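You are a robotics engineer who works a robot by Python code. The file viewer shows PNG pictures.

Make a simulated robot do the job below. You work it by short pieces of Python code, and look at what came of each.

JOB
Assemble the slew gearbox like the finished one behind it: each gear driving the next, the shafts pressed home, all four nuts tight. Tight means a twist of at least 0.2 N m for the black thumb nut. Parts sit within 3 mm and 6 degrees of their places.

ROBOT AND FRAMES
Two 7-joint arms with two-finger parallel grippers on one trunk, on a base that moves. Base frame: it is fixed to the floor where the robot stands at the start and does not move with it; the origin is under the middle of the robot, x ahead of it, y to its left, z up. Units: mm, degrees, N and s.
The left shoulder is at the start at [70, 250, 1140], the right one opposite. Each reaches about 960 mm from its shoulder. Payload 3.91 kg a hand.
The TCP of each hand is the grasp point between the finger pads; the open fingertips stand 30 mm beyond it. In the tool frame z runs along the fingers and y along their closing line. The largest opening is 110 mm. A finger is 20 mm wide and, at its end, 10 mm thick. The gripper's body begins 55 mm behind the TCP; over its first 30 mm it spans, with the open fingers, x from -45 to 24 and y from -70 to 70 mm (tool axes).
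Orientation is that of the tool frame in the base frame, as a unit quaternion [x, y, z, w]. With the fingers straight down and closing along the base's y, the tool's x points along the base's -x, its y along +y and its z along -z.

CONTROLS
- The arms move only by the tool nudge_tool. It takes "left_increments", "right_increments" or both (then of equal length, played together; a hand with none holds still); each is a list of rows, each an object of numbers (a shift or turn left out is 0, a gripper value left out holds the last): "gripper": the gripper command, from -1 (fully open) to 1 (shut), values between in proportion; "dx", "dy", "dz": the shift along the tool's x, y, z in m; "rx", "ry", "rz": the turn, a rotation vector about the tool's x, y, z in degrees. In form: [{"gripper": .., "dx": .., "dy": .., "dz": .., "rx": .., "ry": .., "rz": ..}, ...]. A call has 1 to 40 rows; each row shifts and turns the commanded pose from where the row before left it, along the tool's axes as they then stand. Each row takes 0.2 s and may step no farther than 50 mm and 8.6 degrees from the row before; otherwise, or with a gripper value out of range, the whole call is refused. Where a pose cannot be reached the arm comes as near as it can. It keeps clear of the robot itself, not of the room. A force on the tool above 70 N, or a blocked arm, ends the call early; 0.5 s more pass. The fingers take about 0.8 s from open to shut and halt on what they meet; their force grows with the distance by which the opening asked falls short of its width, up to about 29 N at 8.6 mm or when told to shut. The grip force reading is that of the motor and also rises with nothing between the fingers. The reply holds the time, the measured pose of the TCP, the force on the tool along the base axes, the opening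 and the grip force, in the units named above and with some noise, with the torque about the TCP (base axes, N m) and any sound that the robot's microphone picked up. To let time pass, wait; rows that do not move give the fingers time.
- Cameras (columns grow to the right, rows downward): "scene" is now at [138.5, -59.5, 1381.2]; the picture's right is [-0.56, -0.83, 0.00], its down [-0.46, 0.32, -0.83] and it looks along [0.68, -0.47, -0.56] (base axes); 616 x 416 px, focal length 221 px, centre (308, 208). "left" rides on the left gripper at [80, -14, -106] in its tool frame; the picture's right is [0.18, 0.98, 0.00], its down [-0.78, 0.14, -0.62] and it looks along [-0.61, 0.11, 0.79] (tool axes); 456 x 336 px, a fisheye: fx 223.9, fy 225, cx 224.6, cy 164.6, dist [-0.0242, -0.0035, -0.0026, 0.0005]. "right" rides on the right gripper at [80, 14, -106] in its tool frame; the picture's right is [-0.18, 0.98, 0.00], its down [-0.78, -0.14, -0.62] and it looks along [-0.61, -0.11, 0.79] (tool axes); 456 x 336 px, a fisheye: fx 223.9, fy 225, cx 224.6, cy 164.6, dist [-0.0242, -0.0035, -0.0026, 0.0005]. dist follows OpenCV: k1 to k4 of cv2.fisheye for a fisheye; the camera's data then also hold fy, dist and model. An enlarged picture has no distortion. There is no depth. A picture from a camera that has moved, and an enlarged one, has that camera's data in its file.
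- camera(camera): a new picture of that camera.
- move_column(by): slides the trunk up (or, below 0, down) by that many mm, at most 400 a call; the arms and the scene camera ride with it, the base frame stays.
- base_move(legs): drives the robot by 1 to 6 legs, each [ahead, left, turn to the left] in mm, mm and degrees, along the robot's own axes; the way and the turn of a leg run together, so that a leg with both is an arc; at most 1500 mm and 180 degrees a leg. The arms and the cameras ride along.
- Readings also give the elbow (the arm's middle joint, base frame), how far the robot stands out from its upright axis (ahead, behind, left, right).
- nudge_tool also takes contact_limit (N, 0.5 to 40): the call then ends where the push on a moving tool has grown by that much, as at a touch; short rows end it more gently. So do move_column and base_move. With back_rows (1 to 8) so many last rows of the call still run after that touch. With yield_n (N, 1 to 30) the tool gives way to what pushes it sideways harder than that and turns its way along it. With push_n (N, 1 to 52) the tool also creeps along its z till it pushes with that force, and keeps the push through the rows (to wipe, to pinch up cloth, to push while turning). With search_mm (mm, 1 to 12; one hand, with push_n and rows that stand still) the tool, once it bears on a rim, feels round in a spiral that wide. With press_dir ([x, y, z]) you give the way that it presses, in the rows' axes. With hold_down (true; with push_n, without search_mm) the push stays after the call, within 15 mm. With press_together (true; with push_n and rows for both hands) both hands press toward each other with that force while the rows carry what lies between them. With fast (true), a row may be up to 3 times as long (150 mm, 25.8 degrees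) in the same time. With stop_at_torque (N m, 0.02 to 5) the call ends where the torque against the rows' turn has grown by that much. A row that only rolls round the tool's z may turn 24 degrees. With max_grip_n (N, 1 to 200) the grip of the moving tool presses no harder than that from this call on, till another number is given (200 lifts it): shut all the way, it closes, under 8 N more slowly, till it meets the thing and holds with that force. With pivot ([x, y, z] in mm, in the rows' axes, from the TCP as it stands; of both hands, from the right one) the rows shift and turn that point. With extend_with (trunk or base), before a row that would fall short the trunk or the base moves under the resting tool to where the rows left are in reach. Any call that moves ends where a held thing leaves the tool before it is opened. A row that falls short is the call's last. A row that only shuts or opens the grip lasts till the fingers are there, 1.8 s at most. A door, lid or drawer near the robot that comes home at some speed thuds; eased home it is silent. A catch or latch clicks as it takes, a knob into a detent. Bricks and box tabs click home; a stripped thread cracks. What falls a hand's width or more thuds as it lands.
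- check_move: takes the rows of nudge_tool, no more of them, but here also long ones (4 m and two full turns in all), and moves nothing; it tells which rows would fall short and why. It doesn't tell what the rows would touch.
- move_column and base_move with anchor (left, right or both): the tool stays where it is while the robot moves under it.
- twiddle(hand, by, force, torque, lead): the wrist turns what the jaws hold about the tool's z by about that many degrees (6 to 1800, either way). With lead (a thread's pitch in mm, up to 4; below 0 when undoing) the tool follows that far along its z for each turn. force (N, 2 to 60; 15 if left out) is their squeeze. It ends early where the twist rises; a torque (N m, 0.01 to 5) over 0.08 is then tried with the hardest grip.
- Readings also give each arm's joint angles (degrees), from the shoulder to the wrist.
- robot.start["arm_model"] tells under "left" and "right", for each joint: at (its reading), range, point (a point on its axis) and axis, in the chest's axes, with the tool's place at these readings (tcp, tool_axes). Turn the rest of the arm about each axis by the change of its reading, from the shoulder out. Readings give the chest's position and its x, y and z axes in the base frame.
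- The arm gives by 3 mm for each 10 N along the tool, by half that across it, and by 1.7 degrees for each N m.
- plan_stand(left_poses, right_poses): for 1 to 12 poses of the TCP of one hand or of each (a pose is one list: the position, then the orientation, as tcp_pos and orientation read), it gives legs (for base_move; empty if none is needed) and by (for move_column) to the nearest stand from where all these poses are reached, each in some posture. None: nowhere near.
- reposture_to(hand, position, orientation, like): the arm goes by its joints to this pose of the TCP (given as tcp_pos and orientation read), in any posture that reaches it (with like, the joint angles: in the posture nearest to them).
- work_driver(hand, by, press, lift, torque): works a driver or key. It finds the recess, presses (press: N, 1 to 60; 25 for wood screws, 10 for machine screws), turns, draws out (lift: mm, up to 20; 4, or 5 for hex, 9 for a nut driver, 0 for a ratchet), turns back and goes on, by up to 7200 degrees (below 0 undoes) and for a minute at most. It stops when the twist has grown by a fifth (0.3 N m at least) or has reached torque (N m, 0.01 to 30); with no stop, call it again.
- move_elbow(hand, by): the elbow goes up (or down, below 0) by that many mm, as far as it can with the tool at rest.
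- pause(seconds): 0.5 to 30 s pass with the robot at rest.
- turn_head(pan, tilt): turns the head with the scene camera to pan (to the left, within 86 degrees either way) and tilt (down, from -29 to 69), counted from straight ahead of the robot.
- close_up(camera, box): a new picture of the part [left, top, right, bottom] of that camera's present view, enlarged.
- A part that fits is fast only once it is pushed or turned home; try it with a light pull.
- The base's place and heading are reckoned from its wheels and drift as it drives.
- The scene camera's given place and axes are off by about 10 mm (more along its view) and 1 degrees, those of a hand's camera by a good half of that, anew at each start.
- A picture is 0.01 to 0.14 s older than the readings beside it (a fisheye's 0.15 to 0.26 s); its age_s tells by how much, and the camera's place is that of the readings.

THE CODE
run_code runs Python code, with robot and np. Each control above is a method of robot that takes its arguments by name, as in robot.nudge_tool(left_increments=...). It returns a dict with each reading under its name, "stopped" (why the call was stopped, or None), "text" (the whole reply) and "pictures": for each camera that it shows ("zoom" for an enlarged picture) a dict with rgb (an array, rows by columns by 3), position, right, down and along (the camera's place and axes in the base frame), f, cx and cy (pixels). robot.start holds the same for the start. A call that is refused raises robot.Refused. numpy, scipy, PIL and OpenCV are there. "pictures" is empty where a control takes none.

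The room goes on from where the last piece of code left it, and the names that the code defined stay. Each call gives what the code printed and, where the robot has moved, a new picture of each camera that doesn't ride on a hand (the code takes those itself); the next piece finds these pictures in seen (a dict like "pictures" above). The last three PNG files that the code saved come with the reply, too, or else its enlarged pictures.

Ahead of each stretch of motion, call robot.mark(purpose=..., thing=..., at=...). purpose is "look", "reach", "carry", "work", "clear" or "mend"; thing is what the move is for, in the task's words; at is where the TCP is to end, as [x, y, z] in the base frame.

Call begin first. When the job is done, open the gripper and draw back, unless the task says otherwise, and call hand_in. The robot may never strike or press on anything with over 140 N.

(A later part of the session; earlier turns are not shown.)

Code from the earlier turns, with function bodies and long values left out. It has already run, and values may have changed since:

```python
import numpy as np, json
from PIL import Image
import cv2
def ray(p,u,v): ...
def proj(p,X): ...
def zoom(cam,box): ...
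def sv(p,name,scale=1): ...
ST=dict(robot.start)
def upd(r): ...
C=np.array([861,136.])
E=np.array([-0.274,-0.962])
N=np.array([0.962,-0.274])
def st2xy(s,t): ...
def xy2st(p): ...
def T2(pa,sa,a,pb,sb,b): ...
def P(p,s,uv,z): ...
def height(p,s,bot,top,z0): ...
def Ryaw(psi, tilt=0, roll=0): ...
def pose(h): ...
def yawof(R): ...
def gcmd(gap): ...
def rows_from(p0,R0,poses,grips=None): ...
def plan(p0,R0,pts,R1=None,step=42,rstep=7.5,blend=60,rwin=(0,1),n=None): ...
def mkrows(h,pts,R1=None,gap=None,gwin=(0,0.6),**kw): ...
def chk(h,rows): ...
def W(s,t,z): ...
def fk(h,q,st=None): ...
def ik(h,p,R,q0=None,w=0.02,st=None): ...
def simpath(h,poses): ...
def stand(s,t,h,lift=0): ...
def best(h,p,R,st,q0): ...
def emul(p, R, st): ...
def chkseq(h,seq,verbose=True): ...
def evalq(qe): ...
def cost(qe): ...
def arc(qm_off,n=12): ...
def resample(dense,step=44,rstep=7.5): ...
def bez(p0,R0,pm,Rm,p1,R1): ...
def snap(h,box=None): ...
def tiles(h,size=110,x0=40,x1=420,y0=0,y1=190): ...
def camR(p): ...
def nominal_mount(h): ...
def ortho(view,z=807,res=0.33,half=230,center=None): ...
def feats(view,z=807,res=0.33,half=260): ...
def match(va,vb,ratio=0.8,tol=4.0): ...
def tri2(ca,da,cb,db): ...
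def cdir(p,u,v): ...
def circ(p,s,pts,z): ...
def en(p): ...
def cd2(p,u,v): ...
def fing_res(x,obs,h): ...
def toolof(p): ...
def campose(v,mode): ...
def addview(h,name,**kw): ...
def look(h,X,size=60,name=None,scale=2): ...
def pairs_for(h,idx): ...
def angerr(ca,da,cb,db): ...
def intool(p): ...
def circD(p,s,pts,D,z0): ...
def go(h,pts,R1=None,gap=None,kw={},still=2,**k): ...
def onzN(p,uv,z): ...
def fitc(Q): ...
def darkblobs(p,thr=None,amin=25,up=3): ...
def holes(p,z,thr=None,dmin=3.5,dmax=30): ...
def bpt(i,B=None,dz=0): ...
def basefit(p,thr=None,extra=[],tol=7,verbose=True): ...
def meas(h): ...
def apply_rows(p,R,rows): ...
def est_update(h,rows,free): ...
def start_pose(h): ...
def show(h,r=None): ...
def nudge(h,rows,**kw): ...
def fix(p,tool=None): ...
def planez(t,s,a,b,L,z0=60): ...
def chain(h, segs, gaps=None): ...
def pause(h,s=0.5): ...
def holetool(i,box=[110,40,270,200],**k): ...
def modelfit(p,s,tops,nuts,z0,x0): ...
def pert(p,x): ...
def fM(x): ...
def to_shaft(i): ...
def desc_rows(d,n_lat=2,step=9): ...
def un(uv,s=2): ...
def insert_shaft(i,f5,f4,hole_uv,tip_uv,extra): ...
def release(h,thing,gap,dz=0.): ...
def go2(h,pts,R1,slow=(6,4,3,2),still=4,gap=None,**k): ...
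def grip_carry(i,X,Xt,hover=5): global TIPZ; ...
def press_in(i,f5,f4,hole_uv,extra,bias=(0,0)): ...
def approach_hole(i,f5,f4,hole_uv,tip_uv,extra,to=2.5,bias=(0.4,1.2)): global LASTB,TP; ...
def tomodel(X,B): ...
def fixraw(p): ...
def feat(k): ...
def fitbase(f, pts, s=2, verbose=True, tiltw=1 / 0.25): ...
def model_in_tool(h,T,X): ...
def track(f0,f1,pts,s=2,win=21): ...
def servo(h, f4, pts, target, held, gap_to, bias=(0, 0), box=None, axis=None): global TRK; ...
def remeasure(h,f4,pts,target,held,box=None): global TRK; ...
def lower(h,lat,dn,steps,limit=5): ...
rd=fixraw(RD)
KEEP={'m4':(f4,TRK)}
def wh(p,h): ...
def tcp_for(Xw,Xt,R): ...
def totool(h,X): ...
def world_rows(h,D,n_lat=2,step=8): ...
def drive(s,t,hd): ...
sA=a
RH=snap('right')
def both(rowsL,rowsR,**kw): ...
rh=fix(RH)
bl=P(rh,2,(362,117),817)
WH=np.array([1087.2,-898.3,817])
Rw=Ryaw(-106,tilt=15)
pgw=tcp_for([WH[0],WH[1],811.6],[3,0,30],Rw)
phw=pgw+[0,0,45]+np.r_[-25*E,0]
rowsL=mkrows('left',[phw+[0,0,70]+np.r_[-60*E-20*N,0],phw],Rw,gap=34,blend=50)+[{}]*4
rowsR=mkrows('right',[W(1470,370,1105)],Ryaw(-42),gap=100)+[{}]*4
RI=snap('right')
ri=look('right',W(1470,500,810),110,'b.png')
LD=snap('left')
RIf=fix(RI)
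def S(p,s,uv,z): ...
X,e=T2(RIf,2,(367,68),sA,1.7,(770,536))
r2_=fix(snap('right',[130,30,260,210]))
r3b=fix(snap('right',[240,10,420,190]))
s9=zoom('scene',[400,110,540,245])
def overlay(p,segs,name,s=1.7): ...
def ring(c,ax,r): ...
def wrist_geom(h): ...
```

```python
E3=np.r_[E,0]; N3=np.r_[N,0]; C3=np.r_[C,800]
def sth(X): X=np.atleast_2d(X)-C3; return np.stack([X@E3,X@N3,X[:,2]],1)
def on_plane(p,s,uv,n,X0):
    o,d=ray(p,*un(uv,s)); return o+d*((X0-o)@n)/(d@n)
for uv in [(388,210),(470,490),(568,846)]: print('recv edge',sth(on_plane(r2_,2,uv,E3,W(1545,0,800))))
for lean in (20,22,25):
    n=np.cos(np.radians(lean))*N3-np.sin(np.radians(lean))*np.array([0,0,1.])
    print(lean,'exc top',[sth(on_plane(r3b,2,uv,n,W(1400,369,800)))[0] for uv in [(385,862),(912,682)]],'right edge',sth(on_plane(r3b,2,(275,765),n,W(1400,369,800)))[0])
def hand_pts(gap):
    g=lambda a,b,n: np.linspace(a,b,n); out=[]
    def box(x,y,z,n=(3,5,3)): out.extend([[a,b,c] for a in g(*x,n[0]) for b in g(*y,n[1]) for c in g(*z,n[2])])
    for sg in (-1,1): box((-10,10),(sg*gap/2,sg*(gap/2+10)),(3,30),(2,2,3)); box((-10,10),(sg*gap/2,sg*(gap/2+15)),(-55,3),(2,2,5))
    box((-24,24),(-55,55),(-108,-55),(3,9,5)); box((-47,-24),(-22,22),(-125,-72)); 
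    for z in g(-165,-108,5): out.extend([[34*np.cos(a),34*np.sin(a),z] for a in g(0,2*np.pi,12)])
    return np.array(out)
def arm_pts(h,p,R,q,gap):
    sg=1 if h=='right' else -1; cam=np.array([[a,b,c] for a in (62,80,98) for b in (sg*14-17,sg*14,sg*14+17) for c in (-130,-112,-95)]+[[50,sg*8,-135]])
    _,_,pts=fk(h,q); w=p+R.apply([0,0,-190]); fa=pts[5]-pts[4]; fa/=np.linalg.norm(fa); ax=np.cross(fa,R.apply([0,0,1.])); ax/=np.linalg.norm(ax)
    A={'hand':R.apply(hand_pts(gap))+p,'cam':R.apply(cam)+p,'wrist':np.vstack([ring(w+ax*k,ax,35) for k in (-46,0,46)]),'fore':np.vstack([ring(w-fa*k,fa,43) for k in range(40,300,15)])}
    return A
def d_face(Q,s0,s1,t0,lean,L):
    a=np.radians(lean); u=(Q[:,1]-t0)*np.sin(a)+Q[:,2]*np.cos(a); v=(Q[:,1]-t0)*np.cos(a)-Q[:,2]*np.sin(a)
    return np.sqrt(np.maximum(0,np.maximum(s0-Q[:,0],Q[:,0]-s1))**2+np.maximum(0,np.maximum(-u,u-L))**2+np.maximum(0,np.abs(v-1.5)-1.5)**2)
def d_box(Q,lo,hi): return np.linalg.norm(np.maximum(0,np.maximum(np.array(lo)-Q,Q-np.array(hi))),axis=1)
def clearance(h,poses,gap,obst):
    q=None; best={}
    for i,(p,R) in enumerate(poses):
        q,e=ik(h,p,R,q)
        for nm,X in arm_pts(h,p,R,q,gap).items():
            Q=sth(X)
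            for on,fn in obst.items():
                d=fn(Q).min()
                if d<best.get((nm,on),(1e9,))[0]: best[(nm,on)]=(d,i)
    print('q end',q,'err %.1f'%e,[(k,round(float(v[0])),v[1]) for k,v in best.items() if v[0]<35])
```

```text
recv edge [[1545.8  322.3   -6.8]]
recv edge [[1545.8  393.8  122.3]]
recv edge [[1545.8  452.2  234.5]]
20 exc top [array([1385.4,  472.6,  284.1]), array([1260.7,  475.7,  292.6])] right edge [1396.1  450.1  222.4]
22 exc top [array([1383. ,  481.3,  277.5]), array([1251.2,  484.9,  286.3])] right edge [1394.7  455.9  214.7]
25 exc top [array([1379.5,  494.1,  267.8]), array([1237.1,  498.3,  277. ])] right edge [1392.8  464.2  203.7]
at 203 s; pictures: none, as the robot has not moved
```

```python
import inspect
sc=robot.camera(camera='scene')['pictures']['scene']; sv(sc,'a.png',2)
fr=fix(snap('right')); sv(fr,'b.png',2)
fl=fix(snap('left')); sv(fl,'c.png',2)
print(start_pose('left')[0],start_pose('right')[0])
print({k:v for k,v in ST.items()})
```

```text
[1094.9 -869.6  885.8] [  813.7 -1380.   1105.1]
{'stopped': None, 'text': 't: 0.0\nleft_tcp_pos: [614.9, -37.9, 1110.0]\nleft_orientation: [-0.002, 1.0, 0.001, -0.001]\nleft_force: [-1.0, 0.2, 0.8]\nleft_torque: [0.0, 0.0, 0.01]\nleft_finger_gap: 109.9\nleft_gripper_force: 0.0\nleft_joint angles: [89.6, 5.4, -63.6, 75.9, 82.6, -115.3, 68.7]\nleft_elbow: [467.6, 269.0, 1142.5]\nright_tcp_pos: [81.5, -683.2, 1105.5]\nright_orientation: [-0.001, 1.0, 0.001, -0.002]\nright_force: [-0.3, -0.4, 0.3]\nright_torque: [-0.01, -0.01, -0.01]\nright_finger_gap: 110.1\nright_gripper_force: 0.0\nright_joint angles: [118.2, 28.2, 68.5, 113.0, 64.7, 86.8, 34.8]\nright_elbow: [368.5, -455.2, 1308.5]\ntrunk travel left (down, up): [-575.0, 365.0]\nrobot x, y, heading: [-0.5, -0.5, -0.1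]\nstands out: [667.0, 290.0, 349.0, 754.0]\nchest position: [5.0, -2.3, 1139.7]\nchest axes: [[1.0, 0.0, -0.0036], [0.0, 1.0, 0.0018], [0.0036, -0.0018, 1.0]]\nhead pan, tilt: [-34.3, 33.9]', 't': 202.6, 'left_tcp_pos': [1095.1, -869.5, 885.3], 'left_orientation': [0.792, 0.596, -0.105, 0.079], 'left_force': [-0.4, 0.0, 0.5], 'left_torque': [-0.01, 0.0, -0.04], 'left_finger_gap': 33.7, 'left_gripper_force': 0.0, 'left_joint angles': [76.9, 11.9, -77.2, 65.1, 83.6, -81.5, -39.2], 'left_elbow': [944.6, -485.6, 1055.7], 'right_tcp_pos': [813.1, -1381.3, 1105.2], 'right_orientation': [0.358, 0.934, 0.0, 0.002], 'right_force': [-0.1, 0.3, 0.2], 'right_torque': [0.02, 0.0, 0.03], 'right_finger_gap': 100.0, 'right_gripper_force': 0.1, 'right_joint angles': [97.4, 69.6, -75.9, 78.9, -91.7, 110.7, -144.7], 'right_elbow': [464.5, -1319.8, 1163.0], 'trunk travel left (down, up)': [-575.0, 365.0], 'robot x, y, heading': [415.6, -662.2, -15.8], 'stands out': [763.0, 290.0, 393.0, 688.0], 'chest position': [422.8, -664.5, 1140.5], 'chest axes': [[0.9612, -0.2757, -0.0042], [0.2757, 0.9612, 0.0018], [0.0036, -0.0029, 1.0]], 'head pan, tilt': [-10.1, 41.9], 'pictures': {'scene': {'position': array([ 138.5,  -59.5, 1381.2]), 'right': array([-0.6, -0.8,  0. ]), 'down': array([-0.5,  0.3, -0.8]), 'along': array([ 0.7, -0.5, -0.6]), 'f': 221.3, 'cx': 308.0, 'cy': 208.0, 'age_s': 0.052, 'rgb': array([[[208, 219, 214],
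        [210, 220, 217],
        [208, 218, 215],
        ...,
        [191, 195, 193],
        [191, 196, 194],
        [191, 196, 194]],

       [[208, 218, 214],
        [208, 218, 214],
        [208, 217, 214],
        ...,
        [192, 196, 195],
        [190, 195, 193],
        [192, 198, 196]],

       [[209, 217, 214],
        [209, 218, 215],
        [209, 218, 215],
        ...,
        [191, 195, 194],
        [193, 197, 196],
        [190, 196, 194]],

       ...,

       [[136, 121, 103],
        [135, 119, 101],
        [136, 118, 102],
        ...,
        [127, 133, 139],
        [119, 125, 132],
        [112, 118, 126]],

       [[135, 118, 102],
        [134, 117, 100],
        [135, 118, 102],
        ...,
        [128, 134, 141],
        [121, 127, 133],
        [113, 119, 126]],

       [[134, 117, 101],
        [133, 116, 100],
        [134, 117, 101],
        ...,
        [131, 137, 143],
        [124, 131, 136],
        [116, 122, 128]]], shape=(416, 616, 3), dtype=uint8)}, 'right': {'position': array([   1.8, -668.3, 1209.2]), 'right': array([0.2, 1. , 0. ]), 'down': array([ 0.8, -0.1,  0.6]), 'along': array([ 0.6, -0.1, -0.8]), 'f': 223.9, 'cx': 224.6, 'cy': 164.6, 'fy': 225.0, 'dist': array([-0., -0., -0.,  0.]), 'model': 'fisheye', 'age_s': 0.212, 'rgb': array([[[0, 0, 0],
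        [1, 1, 1],
        [1, 1, 1],
        ...,
        [1, 1, 1],
        [0, 0, 0],
        [1, 0, 2]],

       [[0, 1, 0],
        [0, 0, 0],
        [0, 0, 0],
        ...,
        [0, 0, 0],
        [0, 0, 0],
        [0, 0, 0]],

       [[0, 1, 0],
        [0, 0, 0],
        [0, 0, 0],
        ...,
        [0, 0, 0],
        [0, 0, 1],
        [0, 0, 0]],

       ...,

       [[0, 0, 0],
        [0, 0, 0],
        [0, 1, 0],
        ...,
        [0, 0, 0],
        [1, 1, 1],
        [1, 1, 1]],

       [[1, 1, 1],
        [0, 0, 0],
        [0, 0, 0],
        ...,
        [0, 0, 0],
        [1, 1, 1],
        [1, 0, 1]],

       [[0, 1, 0],
        [0, 0, 0],
        [0, 0, 0],
        ...,
        [0, 0, 0],
        [0, 0, 0],
        [2, 1, 1]]], shape=(336, 456, 3), dtype=uint8)}, 'left': {'position': array([ 533.9,  -52.1, 1215.8]), 'right': array([-0.2,  1. ,  0. ]), 'down': array([0.8, 0.1, 0.6]), 'along': array([ 0.6,  0.1, -0.8]), 'f': 223.9, 'cx': 224.6, 'cy': 164.6, 'fy': 225.0, 'dist': array([-0., -0., -0.,  0.]), 'model': 'fisheye', 'age_s': 0.166, 'rgb': array([[[1, 1, 0],
        [0, 0, 0],
        [0, 0, 0],
        ...,
        [0, 1, 1],
        [0, 0, 0],
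        [0, 0, 0]],

       [[0, 0, 0],
        [0, 0, 0],
        [2, 1, 2],
        ...,
        [1, 0, 1],
        [1, 1, 1],
        [0, 0, 0]],

       [[0, 0, 0],
        [1, 1, 1],
        [0, 0, 0],
        ...,
        [1, 0, 0],
        [0, 0, 0],
        [0, 0, 0]],

       ...,

       [[0, 0, 0],
        [0, 0, 0],
        [0, 0, 0],
        ...,
        [0, 0, 0],
        [1, 0, 0],
        [1, 0, 0]],

       [[1, 1, 0],
        [1, 1, 1],
        [0, 0, 0],
        ...,
        [1, 1, 0],
        [0, 0, 0],
        [2, 1, 0]],

       [[0, 0, 0],
        [1, 0, 0],
        [2, 2, 2],
        ...,
        [0, 0, 0],
        [0, 0, 0],
        [0, 0, 0]]], shape=(336, 456, 3), dtype=uint8)}}, 'arm_model': {'left': {'at': [89.62, 5.44, -63.6, 75.89, 82.58, -115.32, 68.73], 'range': [[-66.0, 170.0], [-23.0, 147.0], [-147.0, 147.0], [2.0, 144.0], [-164.0, 164.0], [-115.0, 115.0], [-172.0, 172.0]], 'point': [[65.9, 176.5, 0.3], [65.9, 252.1, 0.1], [185.4, 263.5, -0.3], [465.8, 272.2, 7.7], [523.4, 178.8, 56.6], [605.5, -32.7, 165.2], [605.8, -32.9, 110.2]], 'axis': [[0.0, -1.0, 0.0018], [0.0031, 0.0018, 1.0], [-0.9955, -0.0949, 0.0032], [0.0394, -0.4442, -0.8951], [-0.3264, 0.8409, -0.4317], [-0.9314, -0.3639, -0.0047], [-0.0059, 0.0024, 1.0]], 'slides': [False, False, False, False, False, False, False], 'tcp': [606.6, -33.2, -24.8], 'tool_axes': [[-1.0, -0.0013, -0.0059], [-0.0013, 1.0, -0.0024], [0.0059, -0.0024, -1.0]]}, 'right': {'at': [118.23, 28.22, 68.5, 113.05, 64.71, 86.8, 34.76], 'range': [[-66.0, 170.0], [-23.0, 147.0], [-147.0, 147.0], [2.0, 144.0], [-164.0, 164.0], [-115.0, 115.0], [-172.0, 172.0]], 'point': [[65.9, -172.3, 0.9], [65.9, -247.9, 1.0], [158.9, -304.6, 51.5], [364.6, -453.2, 171.5], [277.4, -535.7, 173.1], [71.1, -678.9, 158.1], [71.5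, -679.1, 103.1]], 'axis': [[0.0, -1.0, 0.0018], [0.4761, -0.0016, -0.8794], [0.7749, -0.4721, 0.4204], [0.2906, -0.3246, -0.9001], [-0.8199, -0.5694, -0.0593], [0.5701, -0.8216, 0.0056], [0.0061, -0.0026, -1.0]], 'slides': [False, False, False, False, False, False, False], 'tcp': [72.3, -679.4, -31.9], 'tool_axes': [[-1.0, 0.0, -0.0061], [0.0, 1.0, -0.0026], [0.0061, -0.0026, -1.0]]}}, "left joints allow a turn about the tool's z of": [130.0, -210.0], "right joints allow a turn about the tool's z of": [310.0, -20.0], 'left_mean force': [0.08, -0.24, -0.02], 'right_mean force': [0.1, 0.1, 0.08], 'heard': 'snap', 'stopped in row 11 (right hand)': "the force on the tool changed by as much as was asked; the commanded pose now lies on the row's line, as far along as the tool got", 'stopped in row 7 (right hand)': "the force on the tool changed by as much as was asked; the commanded pose now lies on the row's line, as far along as the tool got", 'stopped in row 10 (right hand)': "the force on the tool changed by as much as was asked; the commanded pose now lies on the row's line, as far along as the tool got", 'stopped in row 16 (right hand)': "the force on the tool changed by as much as was asked; the commanded pose now lies on the row's line, as far along as the tool got"}
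at 203 s; pictures: a.png, b.png, c.png
```

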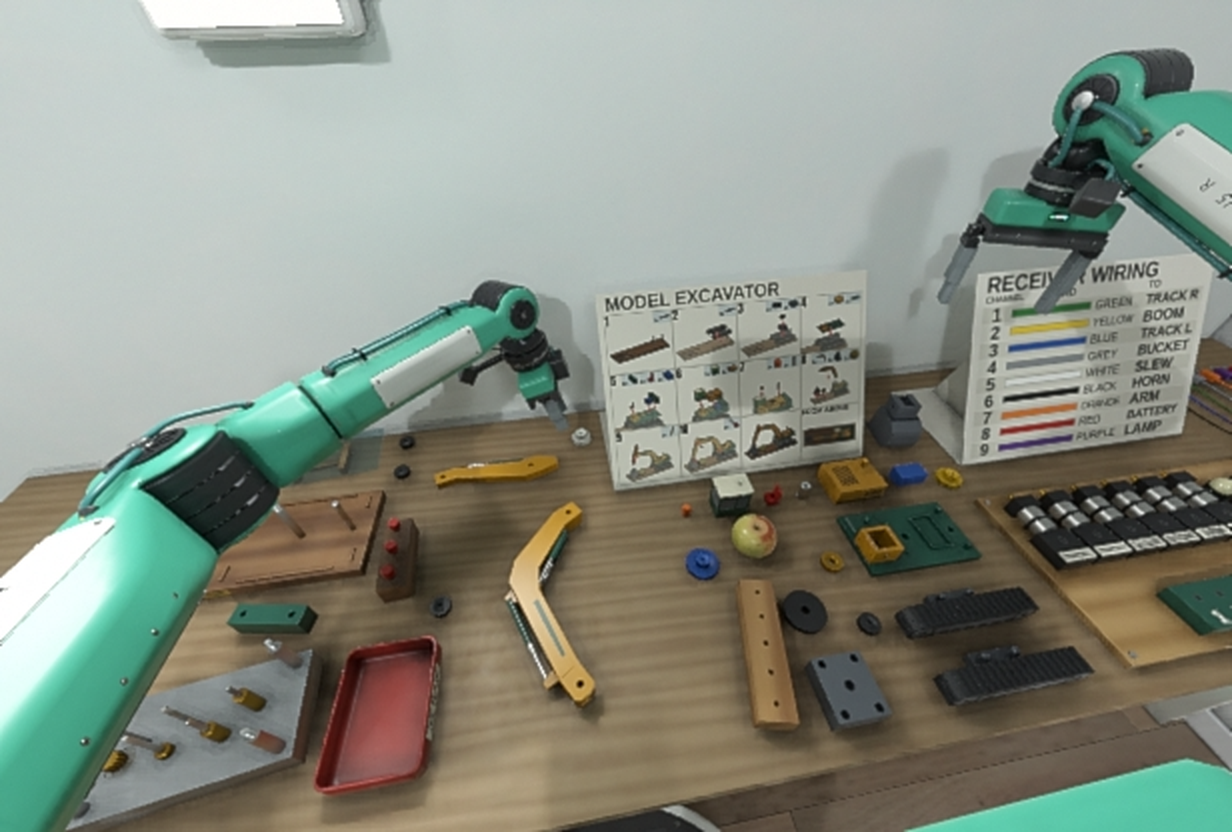

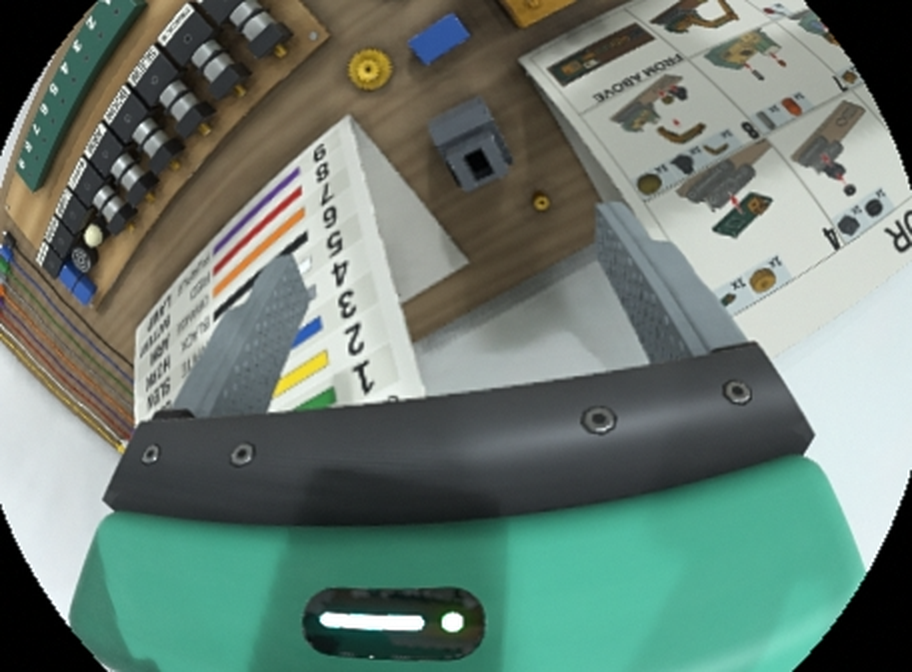

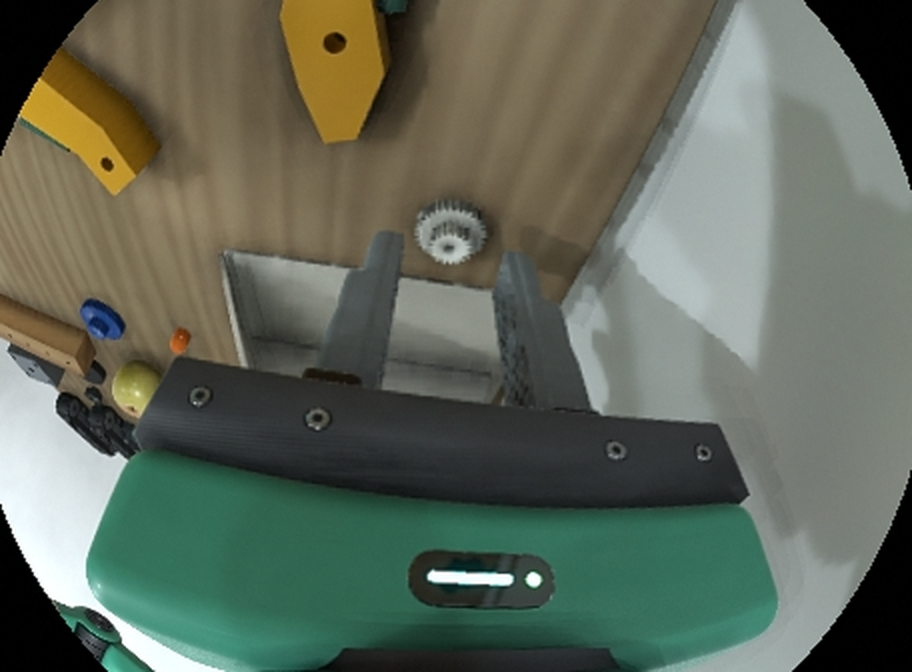

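```python
zr=fix(snap('right',[160,10,330,160])); sv(zr,'a.png',2)
zl=fix(snap('left',[100,100,300,220])); sv(zl,'b.png',2)
zs=zoom('scene',[400,130,520,240]); sv(zs,'c.png',2)
print(zr['rgb'].shape,zl['rgb'].shape,zs['rgb'].shape)
```

```text
(456, 456, 3) (456, 456, 3) (416, 616, 3)
at 203 s; pictures: a.png, b.png, c.png
```

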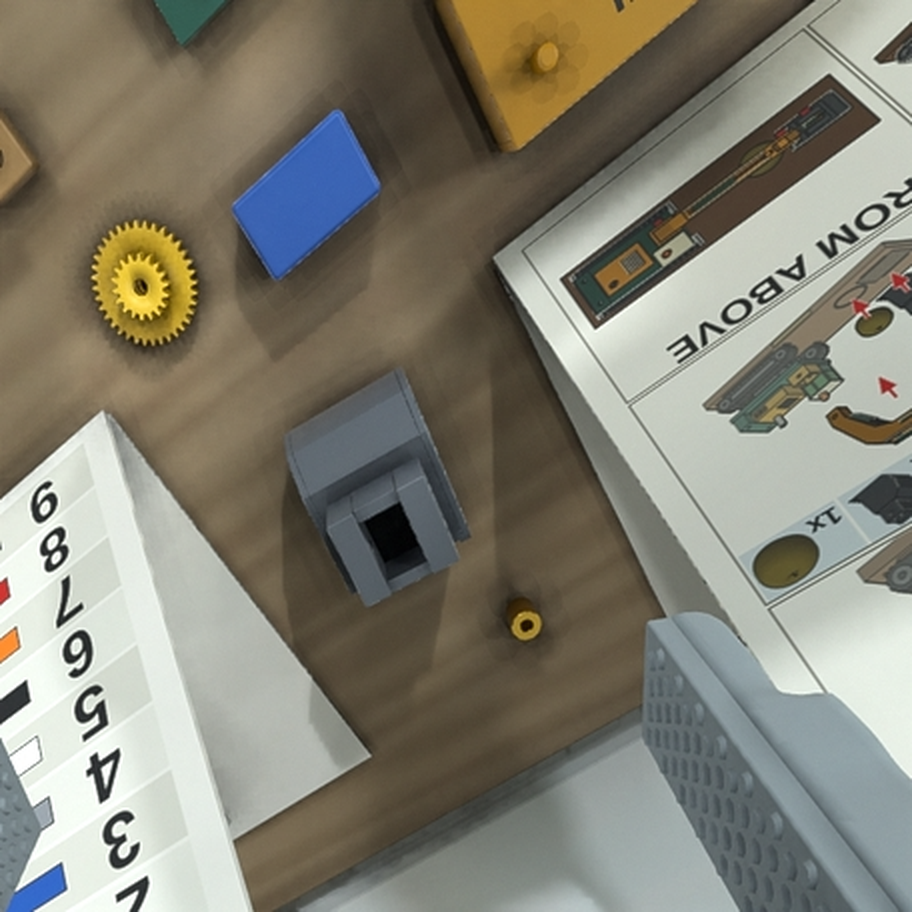

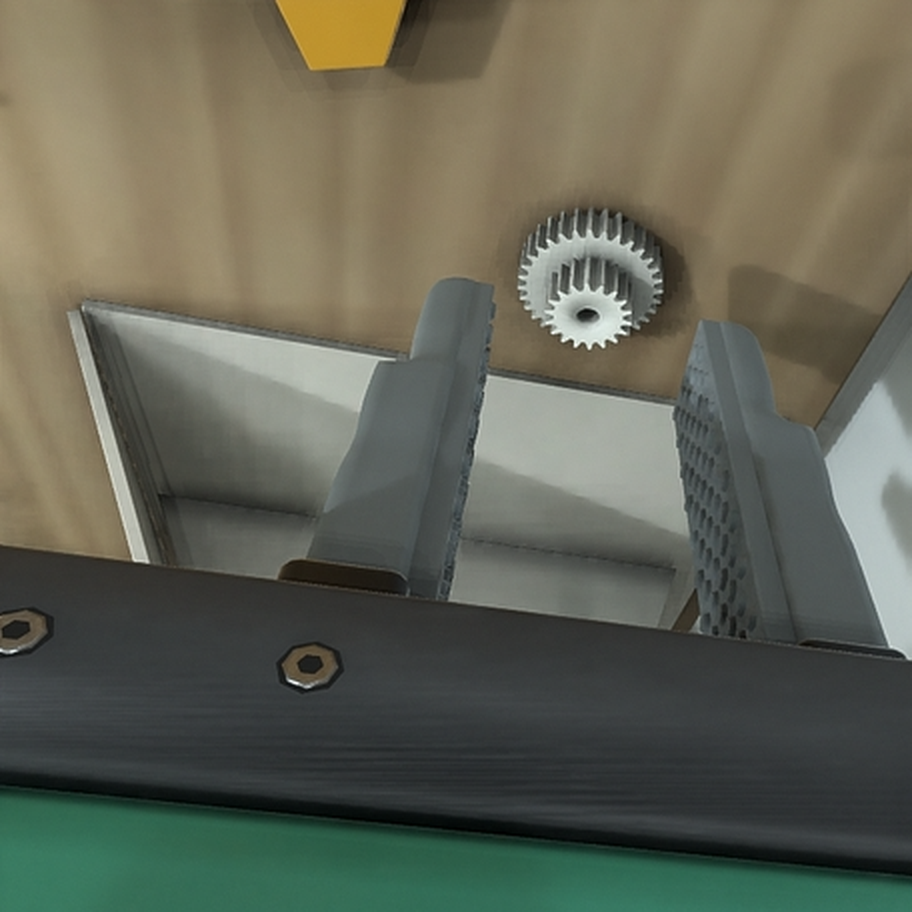

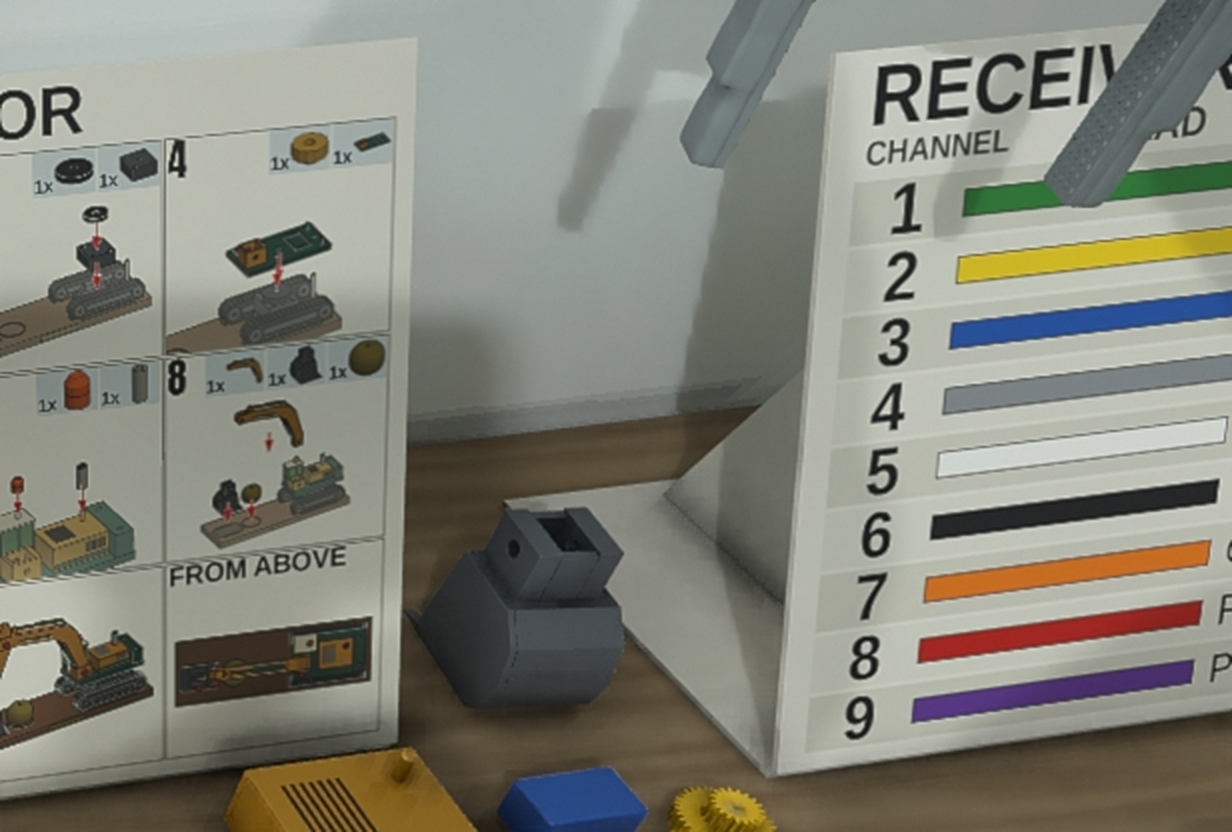

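```python
# refine manual edges from this view
def stz(p,s,uv,z): X=P(p,s,uv,z); return np.round(np.r_[xy2st(X)],1)
print('exc front-right foot',stz(zr,2,(495,258),802),'foot edge',stz(zr,2,(662,612),802))
print('rec front-left foot',stz(zr,2,(105,411),802),'rear',stz(zr,2,(370,757),802))
print('spacer top',stz(zr,2,(526,625),818),P(zr,2,(526,625),818),'table edge',stz(zr,2,(560,750),800))
# top corners from two views
sc=dict(zs)
def ray_(p,s,uv):
    u=(uv[0]+.5)/s-.5; v=(uv[1]+.5)/s-.5
    d=p['along']+p['right']*(u-p['cx'])/p['f']+p['down']*(v-p['cy'])/p['f']; return np.array(p['position'],float),d/np.linalg.norm(d)
# intersect rays with the vertical plane through the foot edge
def onplane(p,s,uv,A,B):
    o,d=ray_(p,s,uv); n=np.cross(B-A,[0,0,1.]); k=((A-o)@n)/(d@n); return o+k*d
A=P(zs,2,(398,744),802); print('scene: exc foot',sth(A))
B=A+(P(zr,2,(662,612),802)-P(zr,2,(495,258),802)); print('exc top',sth(onplane(zs,2,(418,38),A,B)))
A2=P(zs,2,(768,776),802); B2=P(zs,2,(505,500),802); print('rec foot',sth(A2),sth(B2),'top',sth(onplane(zs,2,(832,53),A2,B2)))
```

```text
exc front-right foot [1393.2  369. ] foot edge [1398.   530.2]
rec front-left foot [1544.1  320.7] rear [1548.6  513.4]
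spacer top [1450.2  491.5] [  936.4 -1393.    818. ] table edge [1469.   568.3]
scene: exc foot [[1416.2  378.3    2. ]]
exc top [[1421.   540.   265.8]]
rec foot [[1567.8  331.2    2. ]] [[1575.   528.7    2. ]] top [[1573.6  489.9  269.1]]
at 203 s; pictures: none, as the robot has not moved
```

```python
obst={'exc31':lambda Q:d_face(Q,972,1398,369,31,320),'exc24':lambda Q:d_face(Q,972,1398,369,24,310),'rec':lambda Q:d_face(Q,1545,1950,321,30,320),
      'bucket':lambda Q:np.minimum(d_box(Q,[1440,365,0],[1507,452,55]),d_box(Q,[1450,380,0],[1500,425,90])),'wall':lambda Q:590-Q[:,1]}
SP=np.array([936.4,-1393.0,800.])
for yaw,tilt,roll in [(-30,0,0),(-30,0,6),(-30,0,-6),(-36,0,6),(-36,0,-6),(-30,10,0),(-30,10,6),(-30,10,-6),(-150,-6,0),(-165,0,0)]:
    R=Ryaw(yaw,tilt,roll); p=tcp_for(SP+[0,0,7],[0,0,30],R)
    print((yaw,tilt,roll),'wrist',np.round(sth(p+R.apply([0,0,-190]))[0]),end=' ')
    clearance('right',[(p,R)],28,obst)
```

```text
(-30, 0, 0) wrist [1450.  491.  227.] q end [  75.6   50.5  -81.1   51.7  -95.8   82.6 -165.2] err 0.0 [(('hand', 'exc31'), 17, 0), (('hand', 'exc24'), 28, 0), (('hand', 'bucket'), 23, 0), (('cam', 'exc31'), 11, 0), (('cam', 'exc24'), 6, 0), (('wrist', 'exc31'), 6, 0), (('wrist', 'exc24'), 6, 0), (('fore', 'exc24'), 19, 0)]
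(-30, 0, 6) wrist [1428.  497.  226.] q end [  76.8   49.6  -83.8   53.3 -100.3   83.6 -161.7] err 0.0 [(('hand', 'exc31'), 0, 0), (('hand', 'exc24'), 14, 0), (('hand', 'bucket'), 23, 0), (('cam', 'exc31'), 3, 0), (('cam', 'exc24'), 0, 0), (('wrist', 'exc31'), 0, 0), (('wrist', 'exc24'), 0, 0), (('fore', 'exc31'), 32, 0), (('fore', 'exc24'), 7, 0)]
(-30, 0, -6) wrist [1473.  486.  226.] q end [  74.3   51.2  -78.2   49.6  -91.1   82.  -169. ] err 0.0 [(('hand', 'exc31'), 15, 0), (('hand', 'bucket'), 22, 0), (('cam', 'exc31'), 23, 0), (('cam', 'exc24'), 18, 0), (('wrist', 'exc31'), 25, 0), (('wrist', 'exc24'), 25, 0), (('wrist', 'rec'), 24, 0), (('fore', 'rec'), 32, 0)]
(-36, 0, 6) wrist [1429.  499.  226.] q end [  76.8   49.1  -83.6   52.4 -100.2   84.3 -156.2] err 0.0 [(('hand', 'exc31'), 4, 0), (('hand', 'exc24'), 17, 0), (('hand', 'bucket'), 21, 0), (('cam', 'exc31'), 0, 0), (('cam', 'exc24'), 1, 0), (('wrist', 'exc31'), 0, 0), (('wrist', 'exc24'), 0, 0), (('fore', 'exc31'), 30, 0), (('fore', 'exc24'), 5, 0)]
(-36, 0, -6) wrist [1472.  484.  226.] q end [  74.1   51.7  -78.3   50.5  -91.3   81.3 -162.5] err 0.0 [(('hand', 'exc31'), 18, 0), (('hand', 'bucket'), 19, 0), (('cam', 'exc31'), 17, 0), (('cam', 'exc24'), 10, 0), (('wrist', 'exc31'), 25, 0), (('wrist', 'exc24'), 24, 0), (('wrist', 'rec'), 24, 0), (('fore', 'rec'), 33, 0)]
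(-30, 10, 0) wrist [1441.  454.  224.] q end [  74.    57.   -81.5   64.   -99.3   72.4 -158.4] err 0.0 [(('hand', 'exc31'), 1, 0), (('hand', 'exc24'), 11, 0), (('hand', 'bucket'), 14, 0), (('cam', 'exc31'), 19, 0), (('cam', 'exc24'), 4, 0), (('cam', 'bucket'), 34, 0), (('wrist', 'exc31'), 10, 0), (('wrist', 'exc24'), 0, 0)]
(-30, 10, 6) wrist [1419.  460.  222.] q end [  75.4   55.8  -84.    65.3 -104.8   74.5 -153.9] err 0.0 [(('hand', 'exc31'), 0, 0), (('hand', 'exc24'), 0, 0), (('hand', 'bucket'), 16, 0), (('cam', 'exc31'), 14, 0), (('cam', 'exc24'), 0, 0), (('wrist', 'exc31'), 5, 0), (('wrist', 'exc24'), 0, 0)]
(-30, 10, -6) wrist [1463.  449.  222.] q end [  72.4   57.9  -78.9   62.2  -93.6   70.9 -163.4] err 0.0 [(('hand', 'exc31'), 2, 0), (('hand', 'exc24'), 17, 0), (('hand', 'bucket'), 13, 0), (('cam', 'exc31'), 28, 0), (('cam', 'exc24'), 17, 0), (('cam', 'bucket'), 27, 0), (('wrist', 'exc31'), 22, 0), (('wrist', 'exc24'), 17, 0)]
(-150, -6, 0) wrist [1467.  475.  226.] q end [ 73.3  53.2 -77.6  54.1 -93.   79.1 -46.5] err 0.0 [(('hand', 'exc31'), 7, 0), (('hand', 'exc24'), 20, 0), (('hand', 'bucket'), 9, 0), (('cam', 'wall'), 18, 0), (('wrist', 'exc31'), 20, 0), (('wrist', 'exc24'), 20, 0), (('wrist', 'rec'), 30, 0)]
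(-165, 0, 0) wrist [1450.  491.  227.] q end [ 74.2  50.4 -77.9  51.7 -97.8  83.6 -30.3] err 0.0 [(('hand', 'exc31'), 6, 0), (('hand', 'exc24'), 18, 0), (('hand', 'bucket'), 19, 0), (('cam', 'wall'), -2, 0), (('wrist', 'exc31'), 6, 0), (('wrist', 'exc24'), 6, 0), (('fore', 'exc24'), 19, 0)]
at 203 s; pictures: none, as the robot has not moved
```

```python
Rsp=Ryaw(-32,-3,-6); pg=tcp_for(SP+[0,0,7],[0,0,30],Rsp); print(sth(pg),sth(start_pose('right')[0]))
hov=pg+Rsp.apply([0,0,-26.])
wp=[W(1461,490,1085),W(1461,492,930),hov]
p0,R0=start_pose('right'); ps=plan(p0,R0,wp,Rsp,step=32,blend=70,rwin=(0,0.35)); print(len(ps))
for i in range(0,len(ps),2):
    print(i,np.round(sth(ps[i][0])[0]),end=' '); clearance('right',[ps[i]],max(28,100-72*(i+1)/5),obst)
zw=look('left',[1087,-900,812],60,'a.png')
```

```text
[[1453.7  492.1   36.8]] [[1471.3  369.9  305.1]]
13
0 [1471.  380.  303.] q end [  97.    67.4  -76.2   75.5  -91.9  110.1 -146.7] err 0.0 []
2 [1467.  428.  295.] q end [  96.5   60.1  -76.7   63.6  -92.   108.7 -155. ] err 0.0 []
4 [1463.  477.  266.] q end [  94.6   51.9  -77.2   49.1  -92.   105.8 -165.7] err 0.0 []
6 [1462.  491.  210.] q end [  89.9   50.6  -77.6   46.9  -91.9  100.5 -167.1] err 0.0 [(('hand', 'exc31'), 24, 0), (('hand', 'exc24'), 12, 0), (('hand', 'rec'), 23, 0)]
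8 [1461.  492.  151.] q end [  84.6   51.   -77.8   47.7  -91.4   95.2 -167.3] err 0.0 [(('hand', 'exc31'), 14, 0), (('hand', 'exc24'), 15, 0), (('hand', 'rec'), 20, 0), (('wrist', 'rec'), 31, 0)]
10 [1459.  492.   92.] q end [  79.5   50.4  -78.    46.9  -91.    89.8 -168. ] err 0.0 [(('hand', 'exc31'), 12, 0), (('hand', 'exc24'), 25, 0), (('hand', 'rec'), 33, 0), (('hand', 'bucket'), 24, 0), (('cam', 'exc24'), 27, 0), (('wrist', 'exc24'), 32, 0), (('wrist', 'rec'), 23, 0), (('fore', 'rec'), 33, 0)]
12 [1457.  493.   63.] q end [  77.    49.7  -78.1   46.   -90.9   87.2 -168.5] err 0.0 [(('hand', 'exc31'), 14, 0), (('hand', 'bucket'), 23, 0), (('cam', 'exc31'), 30, 0), (('cam', 'exc24'), 23, 0), (('wrist', 'exc31'), 31, 0), (('wrist', 'exc24'), 30, 0), (('wrist', 'rec'), 18, 0), (('fore', 'rec'), 29, 0)]
at 203 s; pictures: a.png
```

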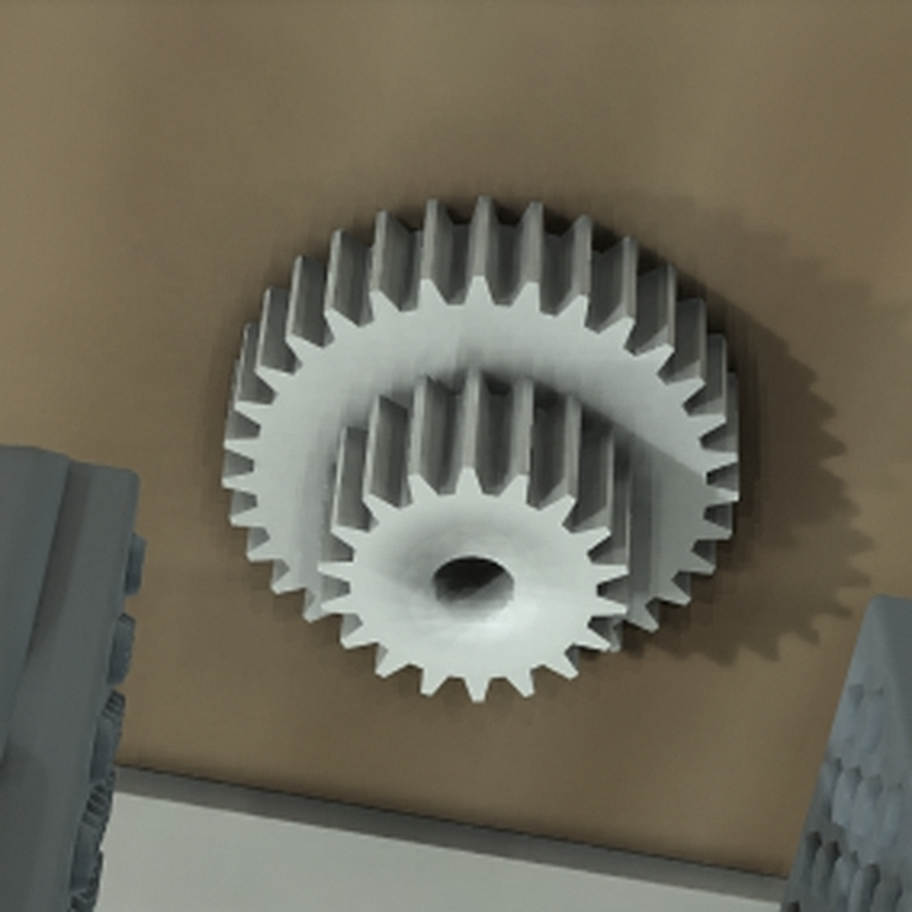

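```python
pin=[(469,468),(521,476),(571,495),(609,529),(626,569),(626,611),(609,647),(575,675),(529,696),(477,702),(426,693),(379,673),(343,643),(321,606),(319,566),(335,528),(366,495),(415,475)]
whl=[(478,277),(532,281),(584,296),(631,320),(671,348),(704,381),(724,418),(737,457),(738,497),(731,535),(712,571),(688,601),(655,627),(425,280),(374,293),(326,311),(287,338),(256,368),(235,405),(225,443),(224,482),(231,521),(249,557),(275,590),(307,617)]
foot=[(485,196),(537,202),(587,216),(632,238),(432,199),(383,210),(335,230),(298,256),(267,289),(671,266),(703,300),(724,336)]
print(circD(zw,2,pin,20,817),circD(zw,2,whl,34,808),circD(zw,2,foot,34,800),circ(zw,2,pin,817),circ(zw,2,whl,808),circ(zw,2,foot,800))
print(circ(zw,2,[(433,588),(514,588),(474,556),(474,618)],817))
for k,v in (KEEP.items() if isinstance(KEEP,dict) else enumerate(KEEP)):
    try:
        f=v[0]; print(k,np.round(f['position']),np.round(f['along'],2),np.degrees(np.arctan2(f['along'][1],f['along'][0])),v[1] if len(v)>1 else None)
    except Exception as e: print(k,type(v),e)
```

```text
[1087.6 -906.1  816.6] [1087.5 -906.2  806.9] [1087.6 -905.6  799.7] (array([1087.7, -905.7]), np.float64(19.951965617375315)) (array([1087.7, -905.3]), np.float64(33.770391908936354)) (array([1087.6, -905.3]), np.float64(33.94884650914114))
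(array([1087.7, -905.6]), np.float64(5.253583537351404))
m4 [ 774. -377. 1038.] [ 0.6 -0.2 -0.8] -20.14980999599754 (Rotation.from_matrix(array([[ 1., -0., -0.],
                            [ 0.,  1., -0.],
                            [ 0.,  0.,  1.]])), array([ 858.7, -312.5,  829.6]))
s2 [ 761. -325. 1010.] [ 0.7 -0.2 -0.7] -18.074296589063493 (Rotation.from_matrix(array([[ 1.,  0.,  0.],
                            [-0.,  1., -0.],
                            [-0.,  0.,  1.]])), array([ 858.1, -313.1,  828. ]))
at 203 s; pictures: none, as the robot has not moved
```

```python
WG=np.array([1087.7,-905.5,0]); RW=Ryaw(-106,15)
pw=tcp_for(WG+[0,0,810.5],[3,0,30],RW); print(pw, start_pose('left')[0])
robot.mark(purpose='reach',thing='18 mm spacer and white gear',at=[float(x) for x in hov])
rowsR=mkrows('right',wp,Rsp,gap=28,gwin=(0,0.35),step=28,blend=70,rwin=(0,0.35))+[{}]*3
rowsL=mkrows('left',[pw+[0,0,22],pw+[0,0,9]],RW,step=9,blend=15)
print(len(rowsR),len(rowsL))
r=both(rowsL,rowsR)
if r:
    print(r['stopped'])
    z1=look('right',SP+[0,0,15],110,'a.png'); z2=look('left',WG+[0,0,812],110,'b.png')
```

```text
[1089.  -900.8  840.3] [1094.9 -869.6  885.8]
17 8
left t 206.1 pos [1088.71 -901.67  848.79] yaw -106.01 lean [ -4.1  -14.27] F [-0.9, -0.4, -0.3] T [0.04, 0.05, 0.0] gap 33.7 gf 0.1 stopped: None
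    [74.1, 6.7, -78.3, 58.8, 81.1, -78.1, -40.5] [612.3 249.3] 1042.4
right t 206.1 pos [  935.21 -1399.36   860.32] yaw -32.03 lean [0.67 6.69] F [0.3, -0.8, -0.5] T [-0.02, -0.01, 0.02] gap 28.5 gf 0.0 stopped: None
    [75.5, 50.6, -76.7, 47.9, -91.6, 86.8, -167.7] [1432.6  123. ] 1085.4
None
at 206 s; pictures: scene, a.png, b.png
```

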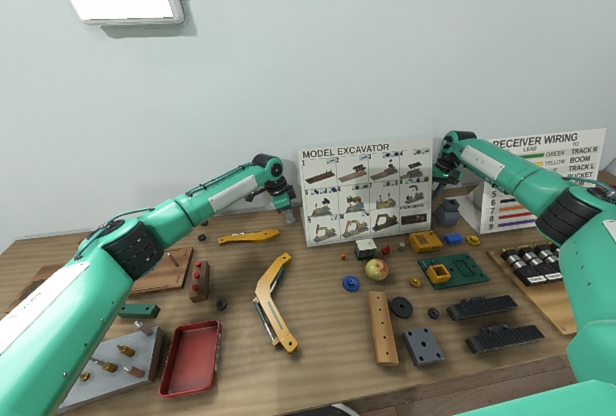

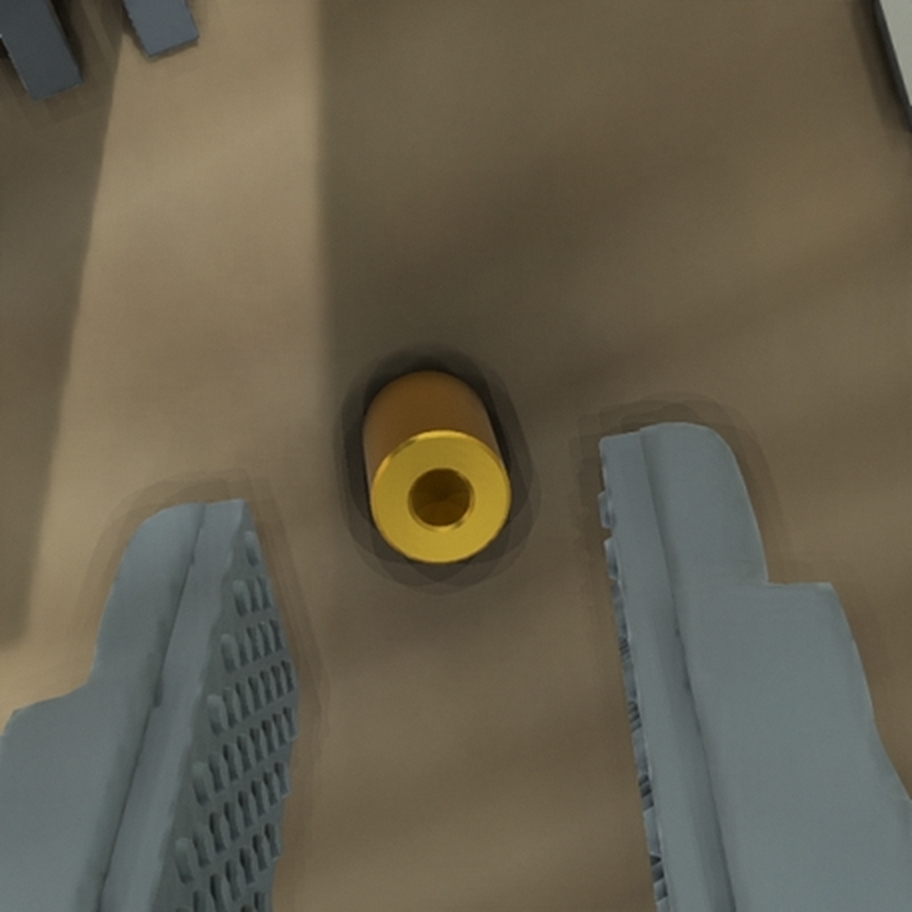

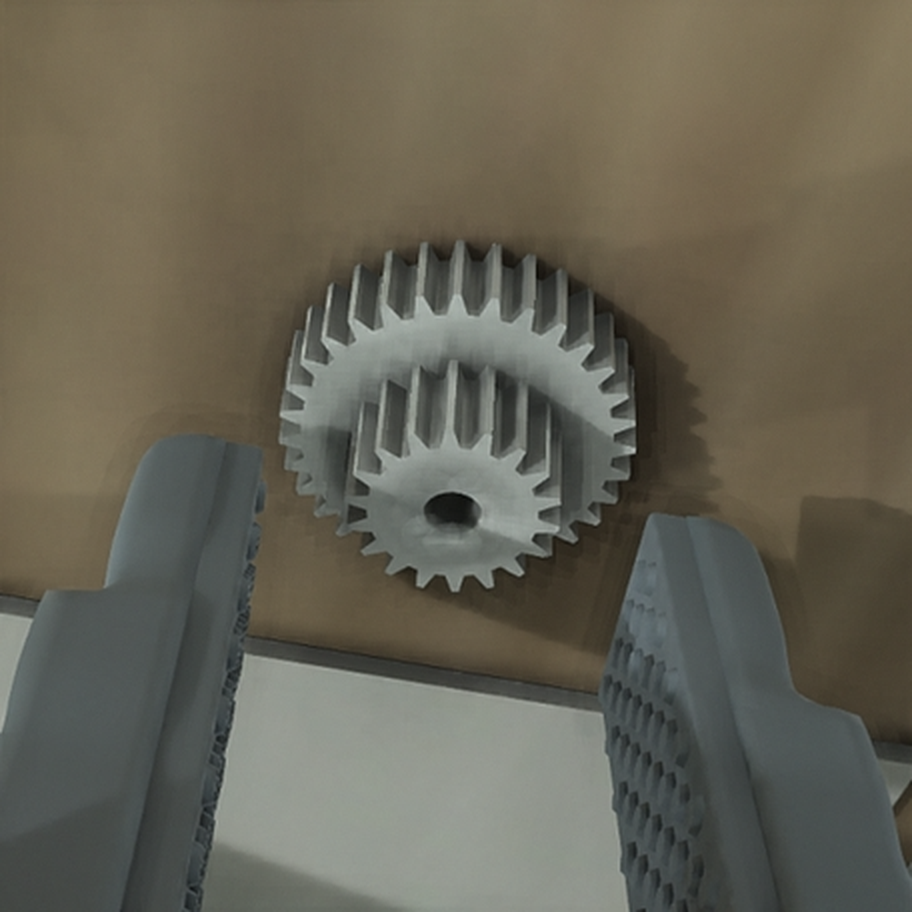

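```python
top=[(370,497),(511,495),(440,430),(441,563),(390,450),(490,449),(391,544),(491,543)]
bot=[(363,432),(428,371),(380,392),(470,386),(492,420)]
a=circD(z1,2,top,13,818); print(a,circ(z1,2,top,818),circ(z1,2,bot,800),'tool',totool('right',a))
pin=[(451,430),(486,436),(519,450),(546,471),(560,499),(561,528),(550,554),(524,574),(492,587),(456,591),(420,586),(387,572),(362,551),(347,525),(346,495),(359,468),(383,448),(415,434)]
b=circD(z2,2,pin,20,817); print(b,circ(z2,2,pin,817),'tool',totool('left',b))
print(start_pose('left')[0],start_pose('right')[0])
```

```text
[  934.8 -1393.9   818.3] (array([  934.9, -1394. ]), np.float64(13.030946782141246)) (array([  935.5, -1394.2]), np.float64(13.284456686373574)) tool [ 1.  -0.1 42.3]
[1088.1 -904.9  816.6] (array([1088.2, -904.6]), np.float64(19.933046487236407)) tool [ 5.2  0.3 31.9]
[1088.7 -901.7  848.8] [  935.2 -1399.4   860.3]
at 206 s; pictures: none, as the robot has not moved
```

```python
pR,RR=start_pose('right'); pL,RL=start_pose('left')
dR=totool('right',a-[0,0,5.5])-np.array([0.5,0,24.5]); dL=totool('left',b-[0,0,6.3])-np.array([3,0,30]); print(dR,dL)
robot.mark(purpose='reach',thing='18 mm spacer and white gear',at=[float(x) for x in pR+RR.apply(dR)])
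rowsR=desc_rows(dR,2,7); rowsL=desc_rows(dL,2,4)
n=max(len(rowsR),len(rowsL)); rowsR+=[{}]*(n-len(rowsR)); rowsL+=[{}]*(n-len(rowsL))
r=both(rowsL+[{}],rowsR+[{}])
r=both([dict(gripper=1.)],[dict(gripper=1.)],max_grip_n=25)
z1=fix(snap('right',[170,70,290,190])); sv(z1,'a.png',2); z2=fix(snap('left',[160,70,280,190])); sv(z2,'b.png',2)
```

```text
[ 0.2 -0.7 23.3] [3.8 0.3 8. ]
left t 207.4 pos [1089.47 -900.64  840.16] yaw -106.00 lean [ -4.12 -14.3 ] F [-0.4, 0.6, 0.2] T [0.0, 0.0, 0.01] gap 33.7 gf 0.1 stopped: None
    [73.5, 6.6, -78.4, 58.1, 80.8, -77.6, -41.1] [611.6 248.9] 1035.3
right t 207.4 pos [  936.11 -1396.08   838.88] yaw -32.06 lean [0.65 6.74] F [-0.2, -1.3, 0.5] T [-0.01, 0.01, -0.01] gap 28.5 gf 0.1 stopped: None
    [73.8, 49.9, -76.7, 47.2, -91.6, 85.0, -168.0] [1432.   126.4] 1073.6
left t 208.6 pos [1089.73 -901.14  840.14] yaw -105.99 lean [ -4.07 -14.12] F [1.0, 0.0, -0.2] T [-0.02, 0.0, 0.03] gap 16.4 gf 22.4 stopped: None
    [73.7, 6.3, -78.5, 57.9, 80.7, -78.0, -41.0] [613.8 249.5] 1041.5
right t 208.6 pos [  936.12 -1396.25   838.77] yaw -32.05 lean [0.76 6.74] F [0.6, -0.5, 0.7] T [-0.02, 0.0, -0.04] gap 11.9 gf 22.8 stopped: None
    [73.7, 50.1, -76.6, 47.4, -91.5, 84.7, -168.0] [1432.5  125.5] 1073.9
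at 209 s; pictures: scene, a.png, b.png
```

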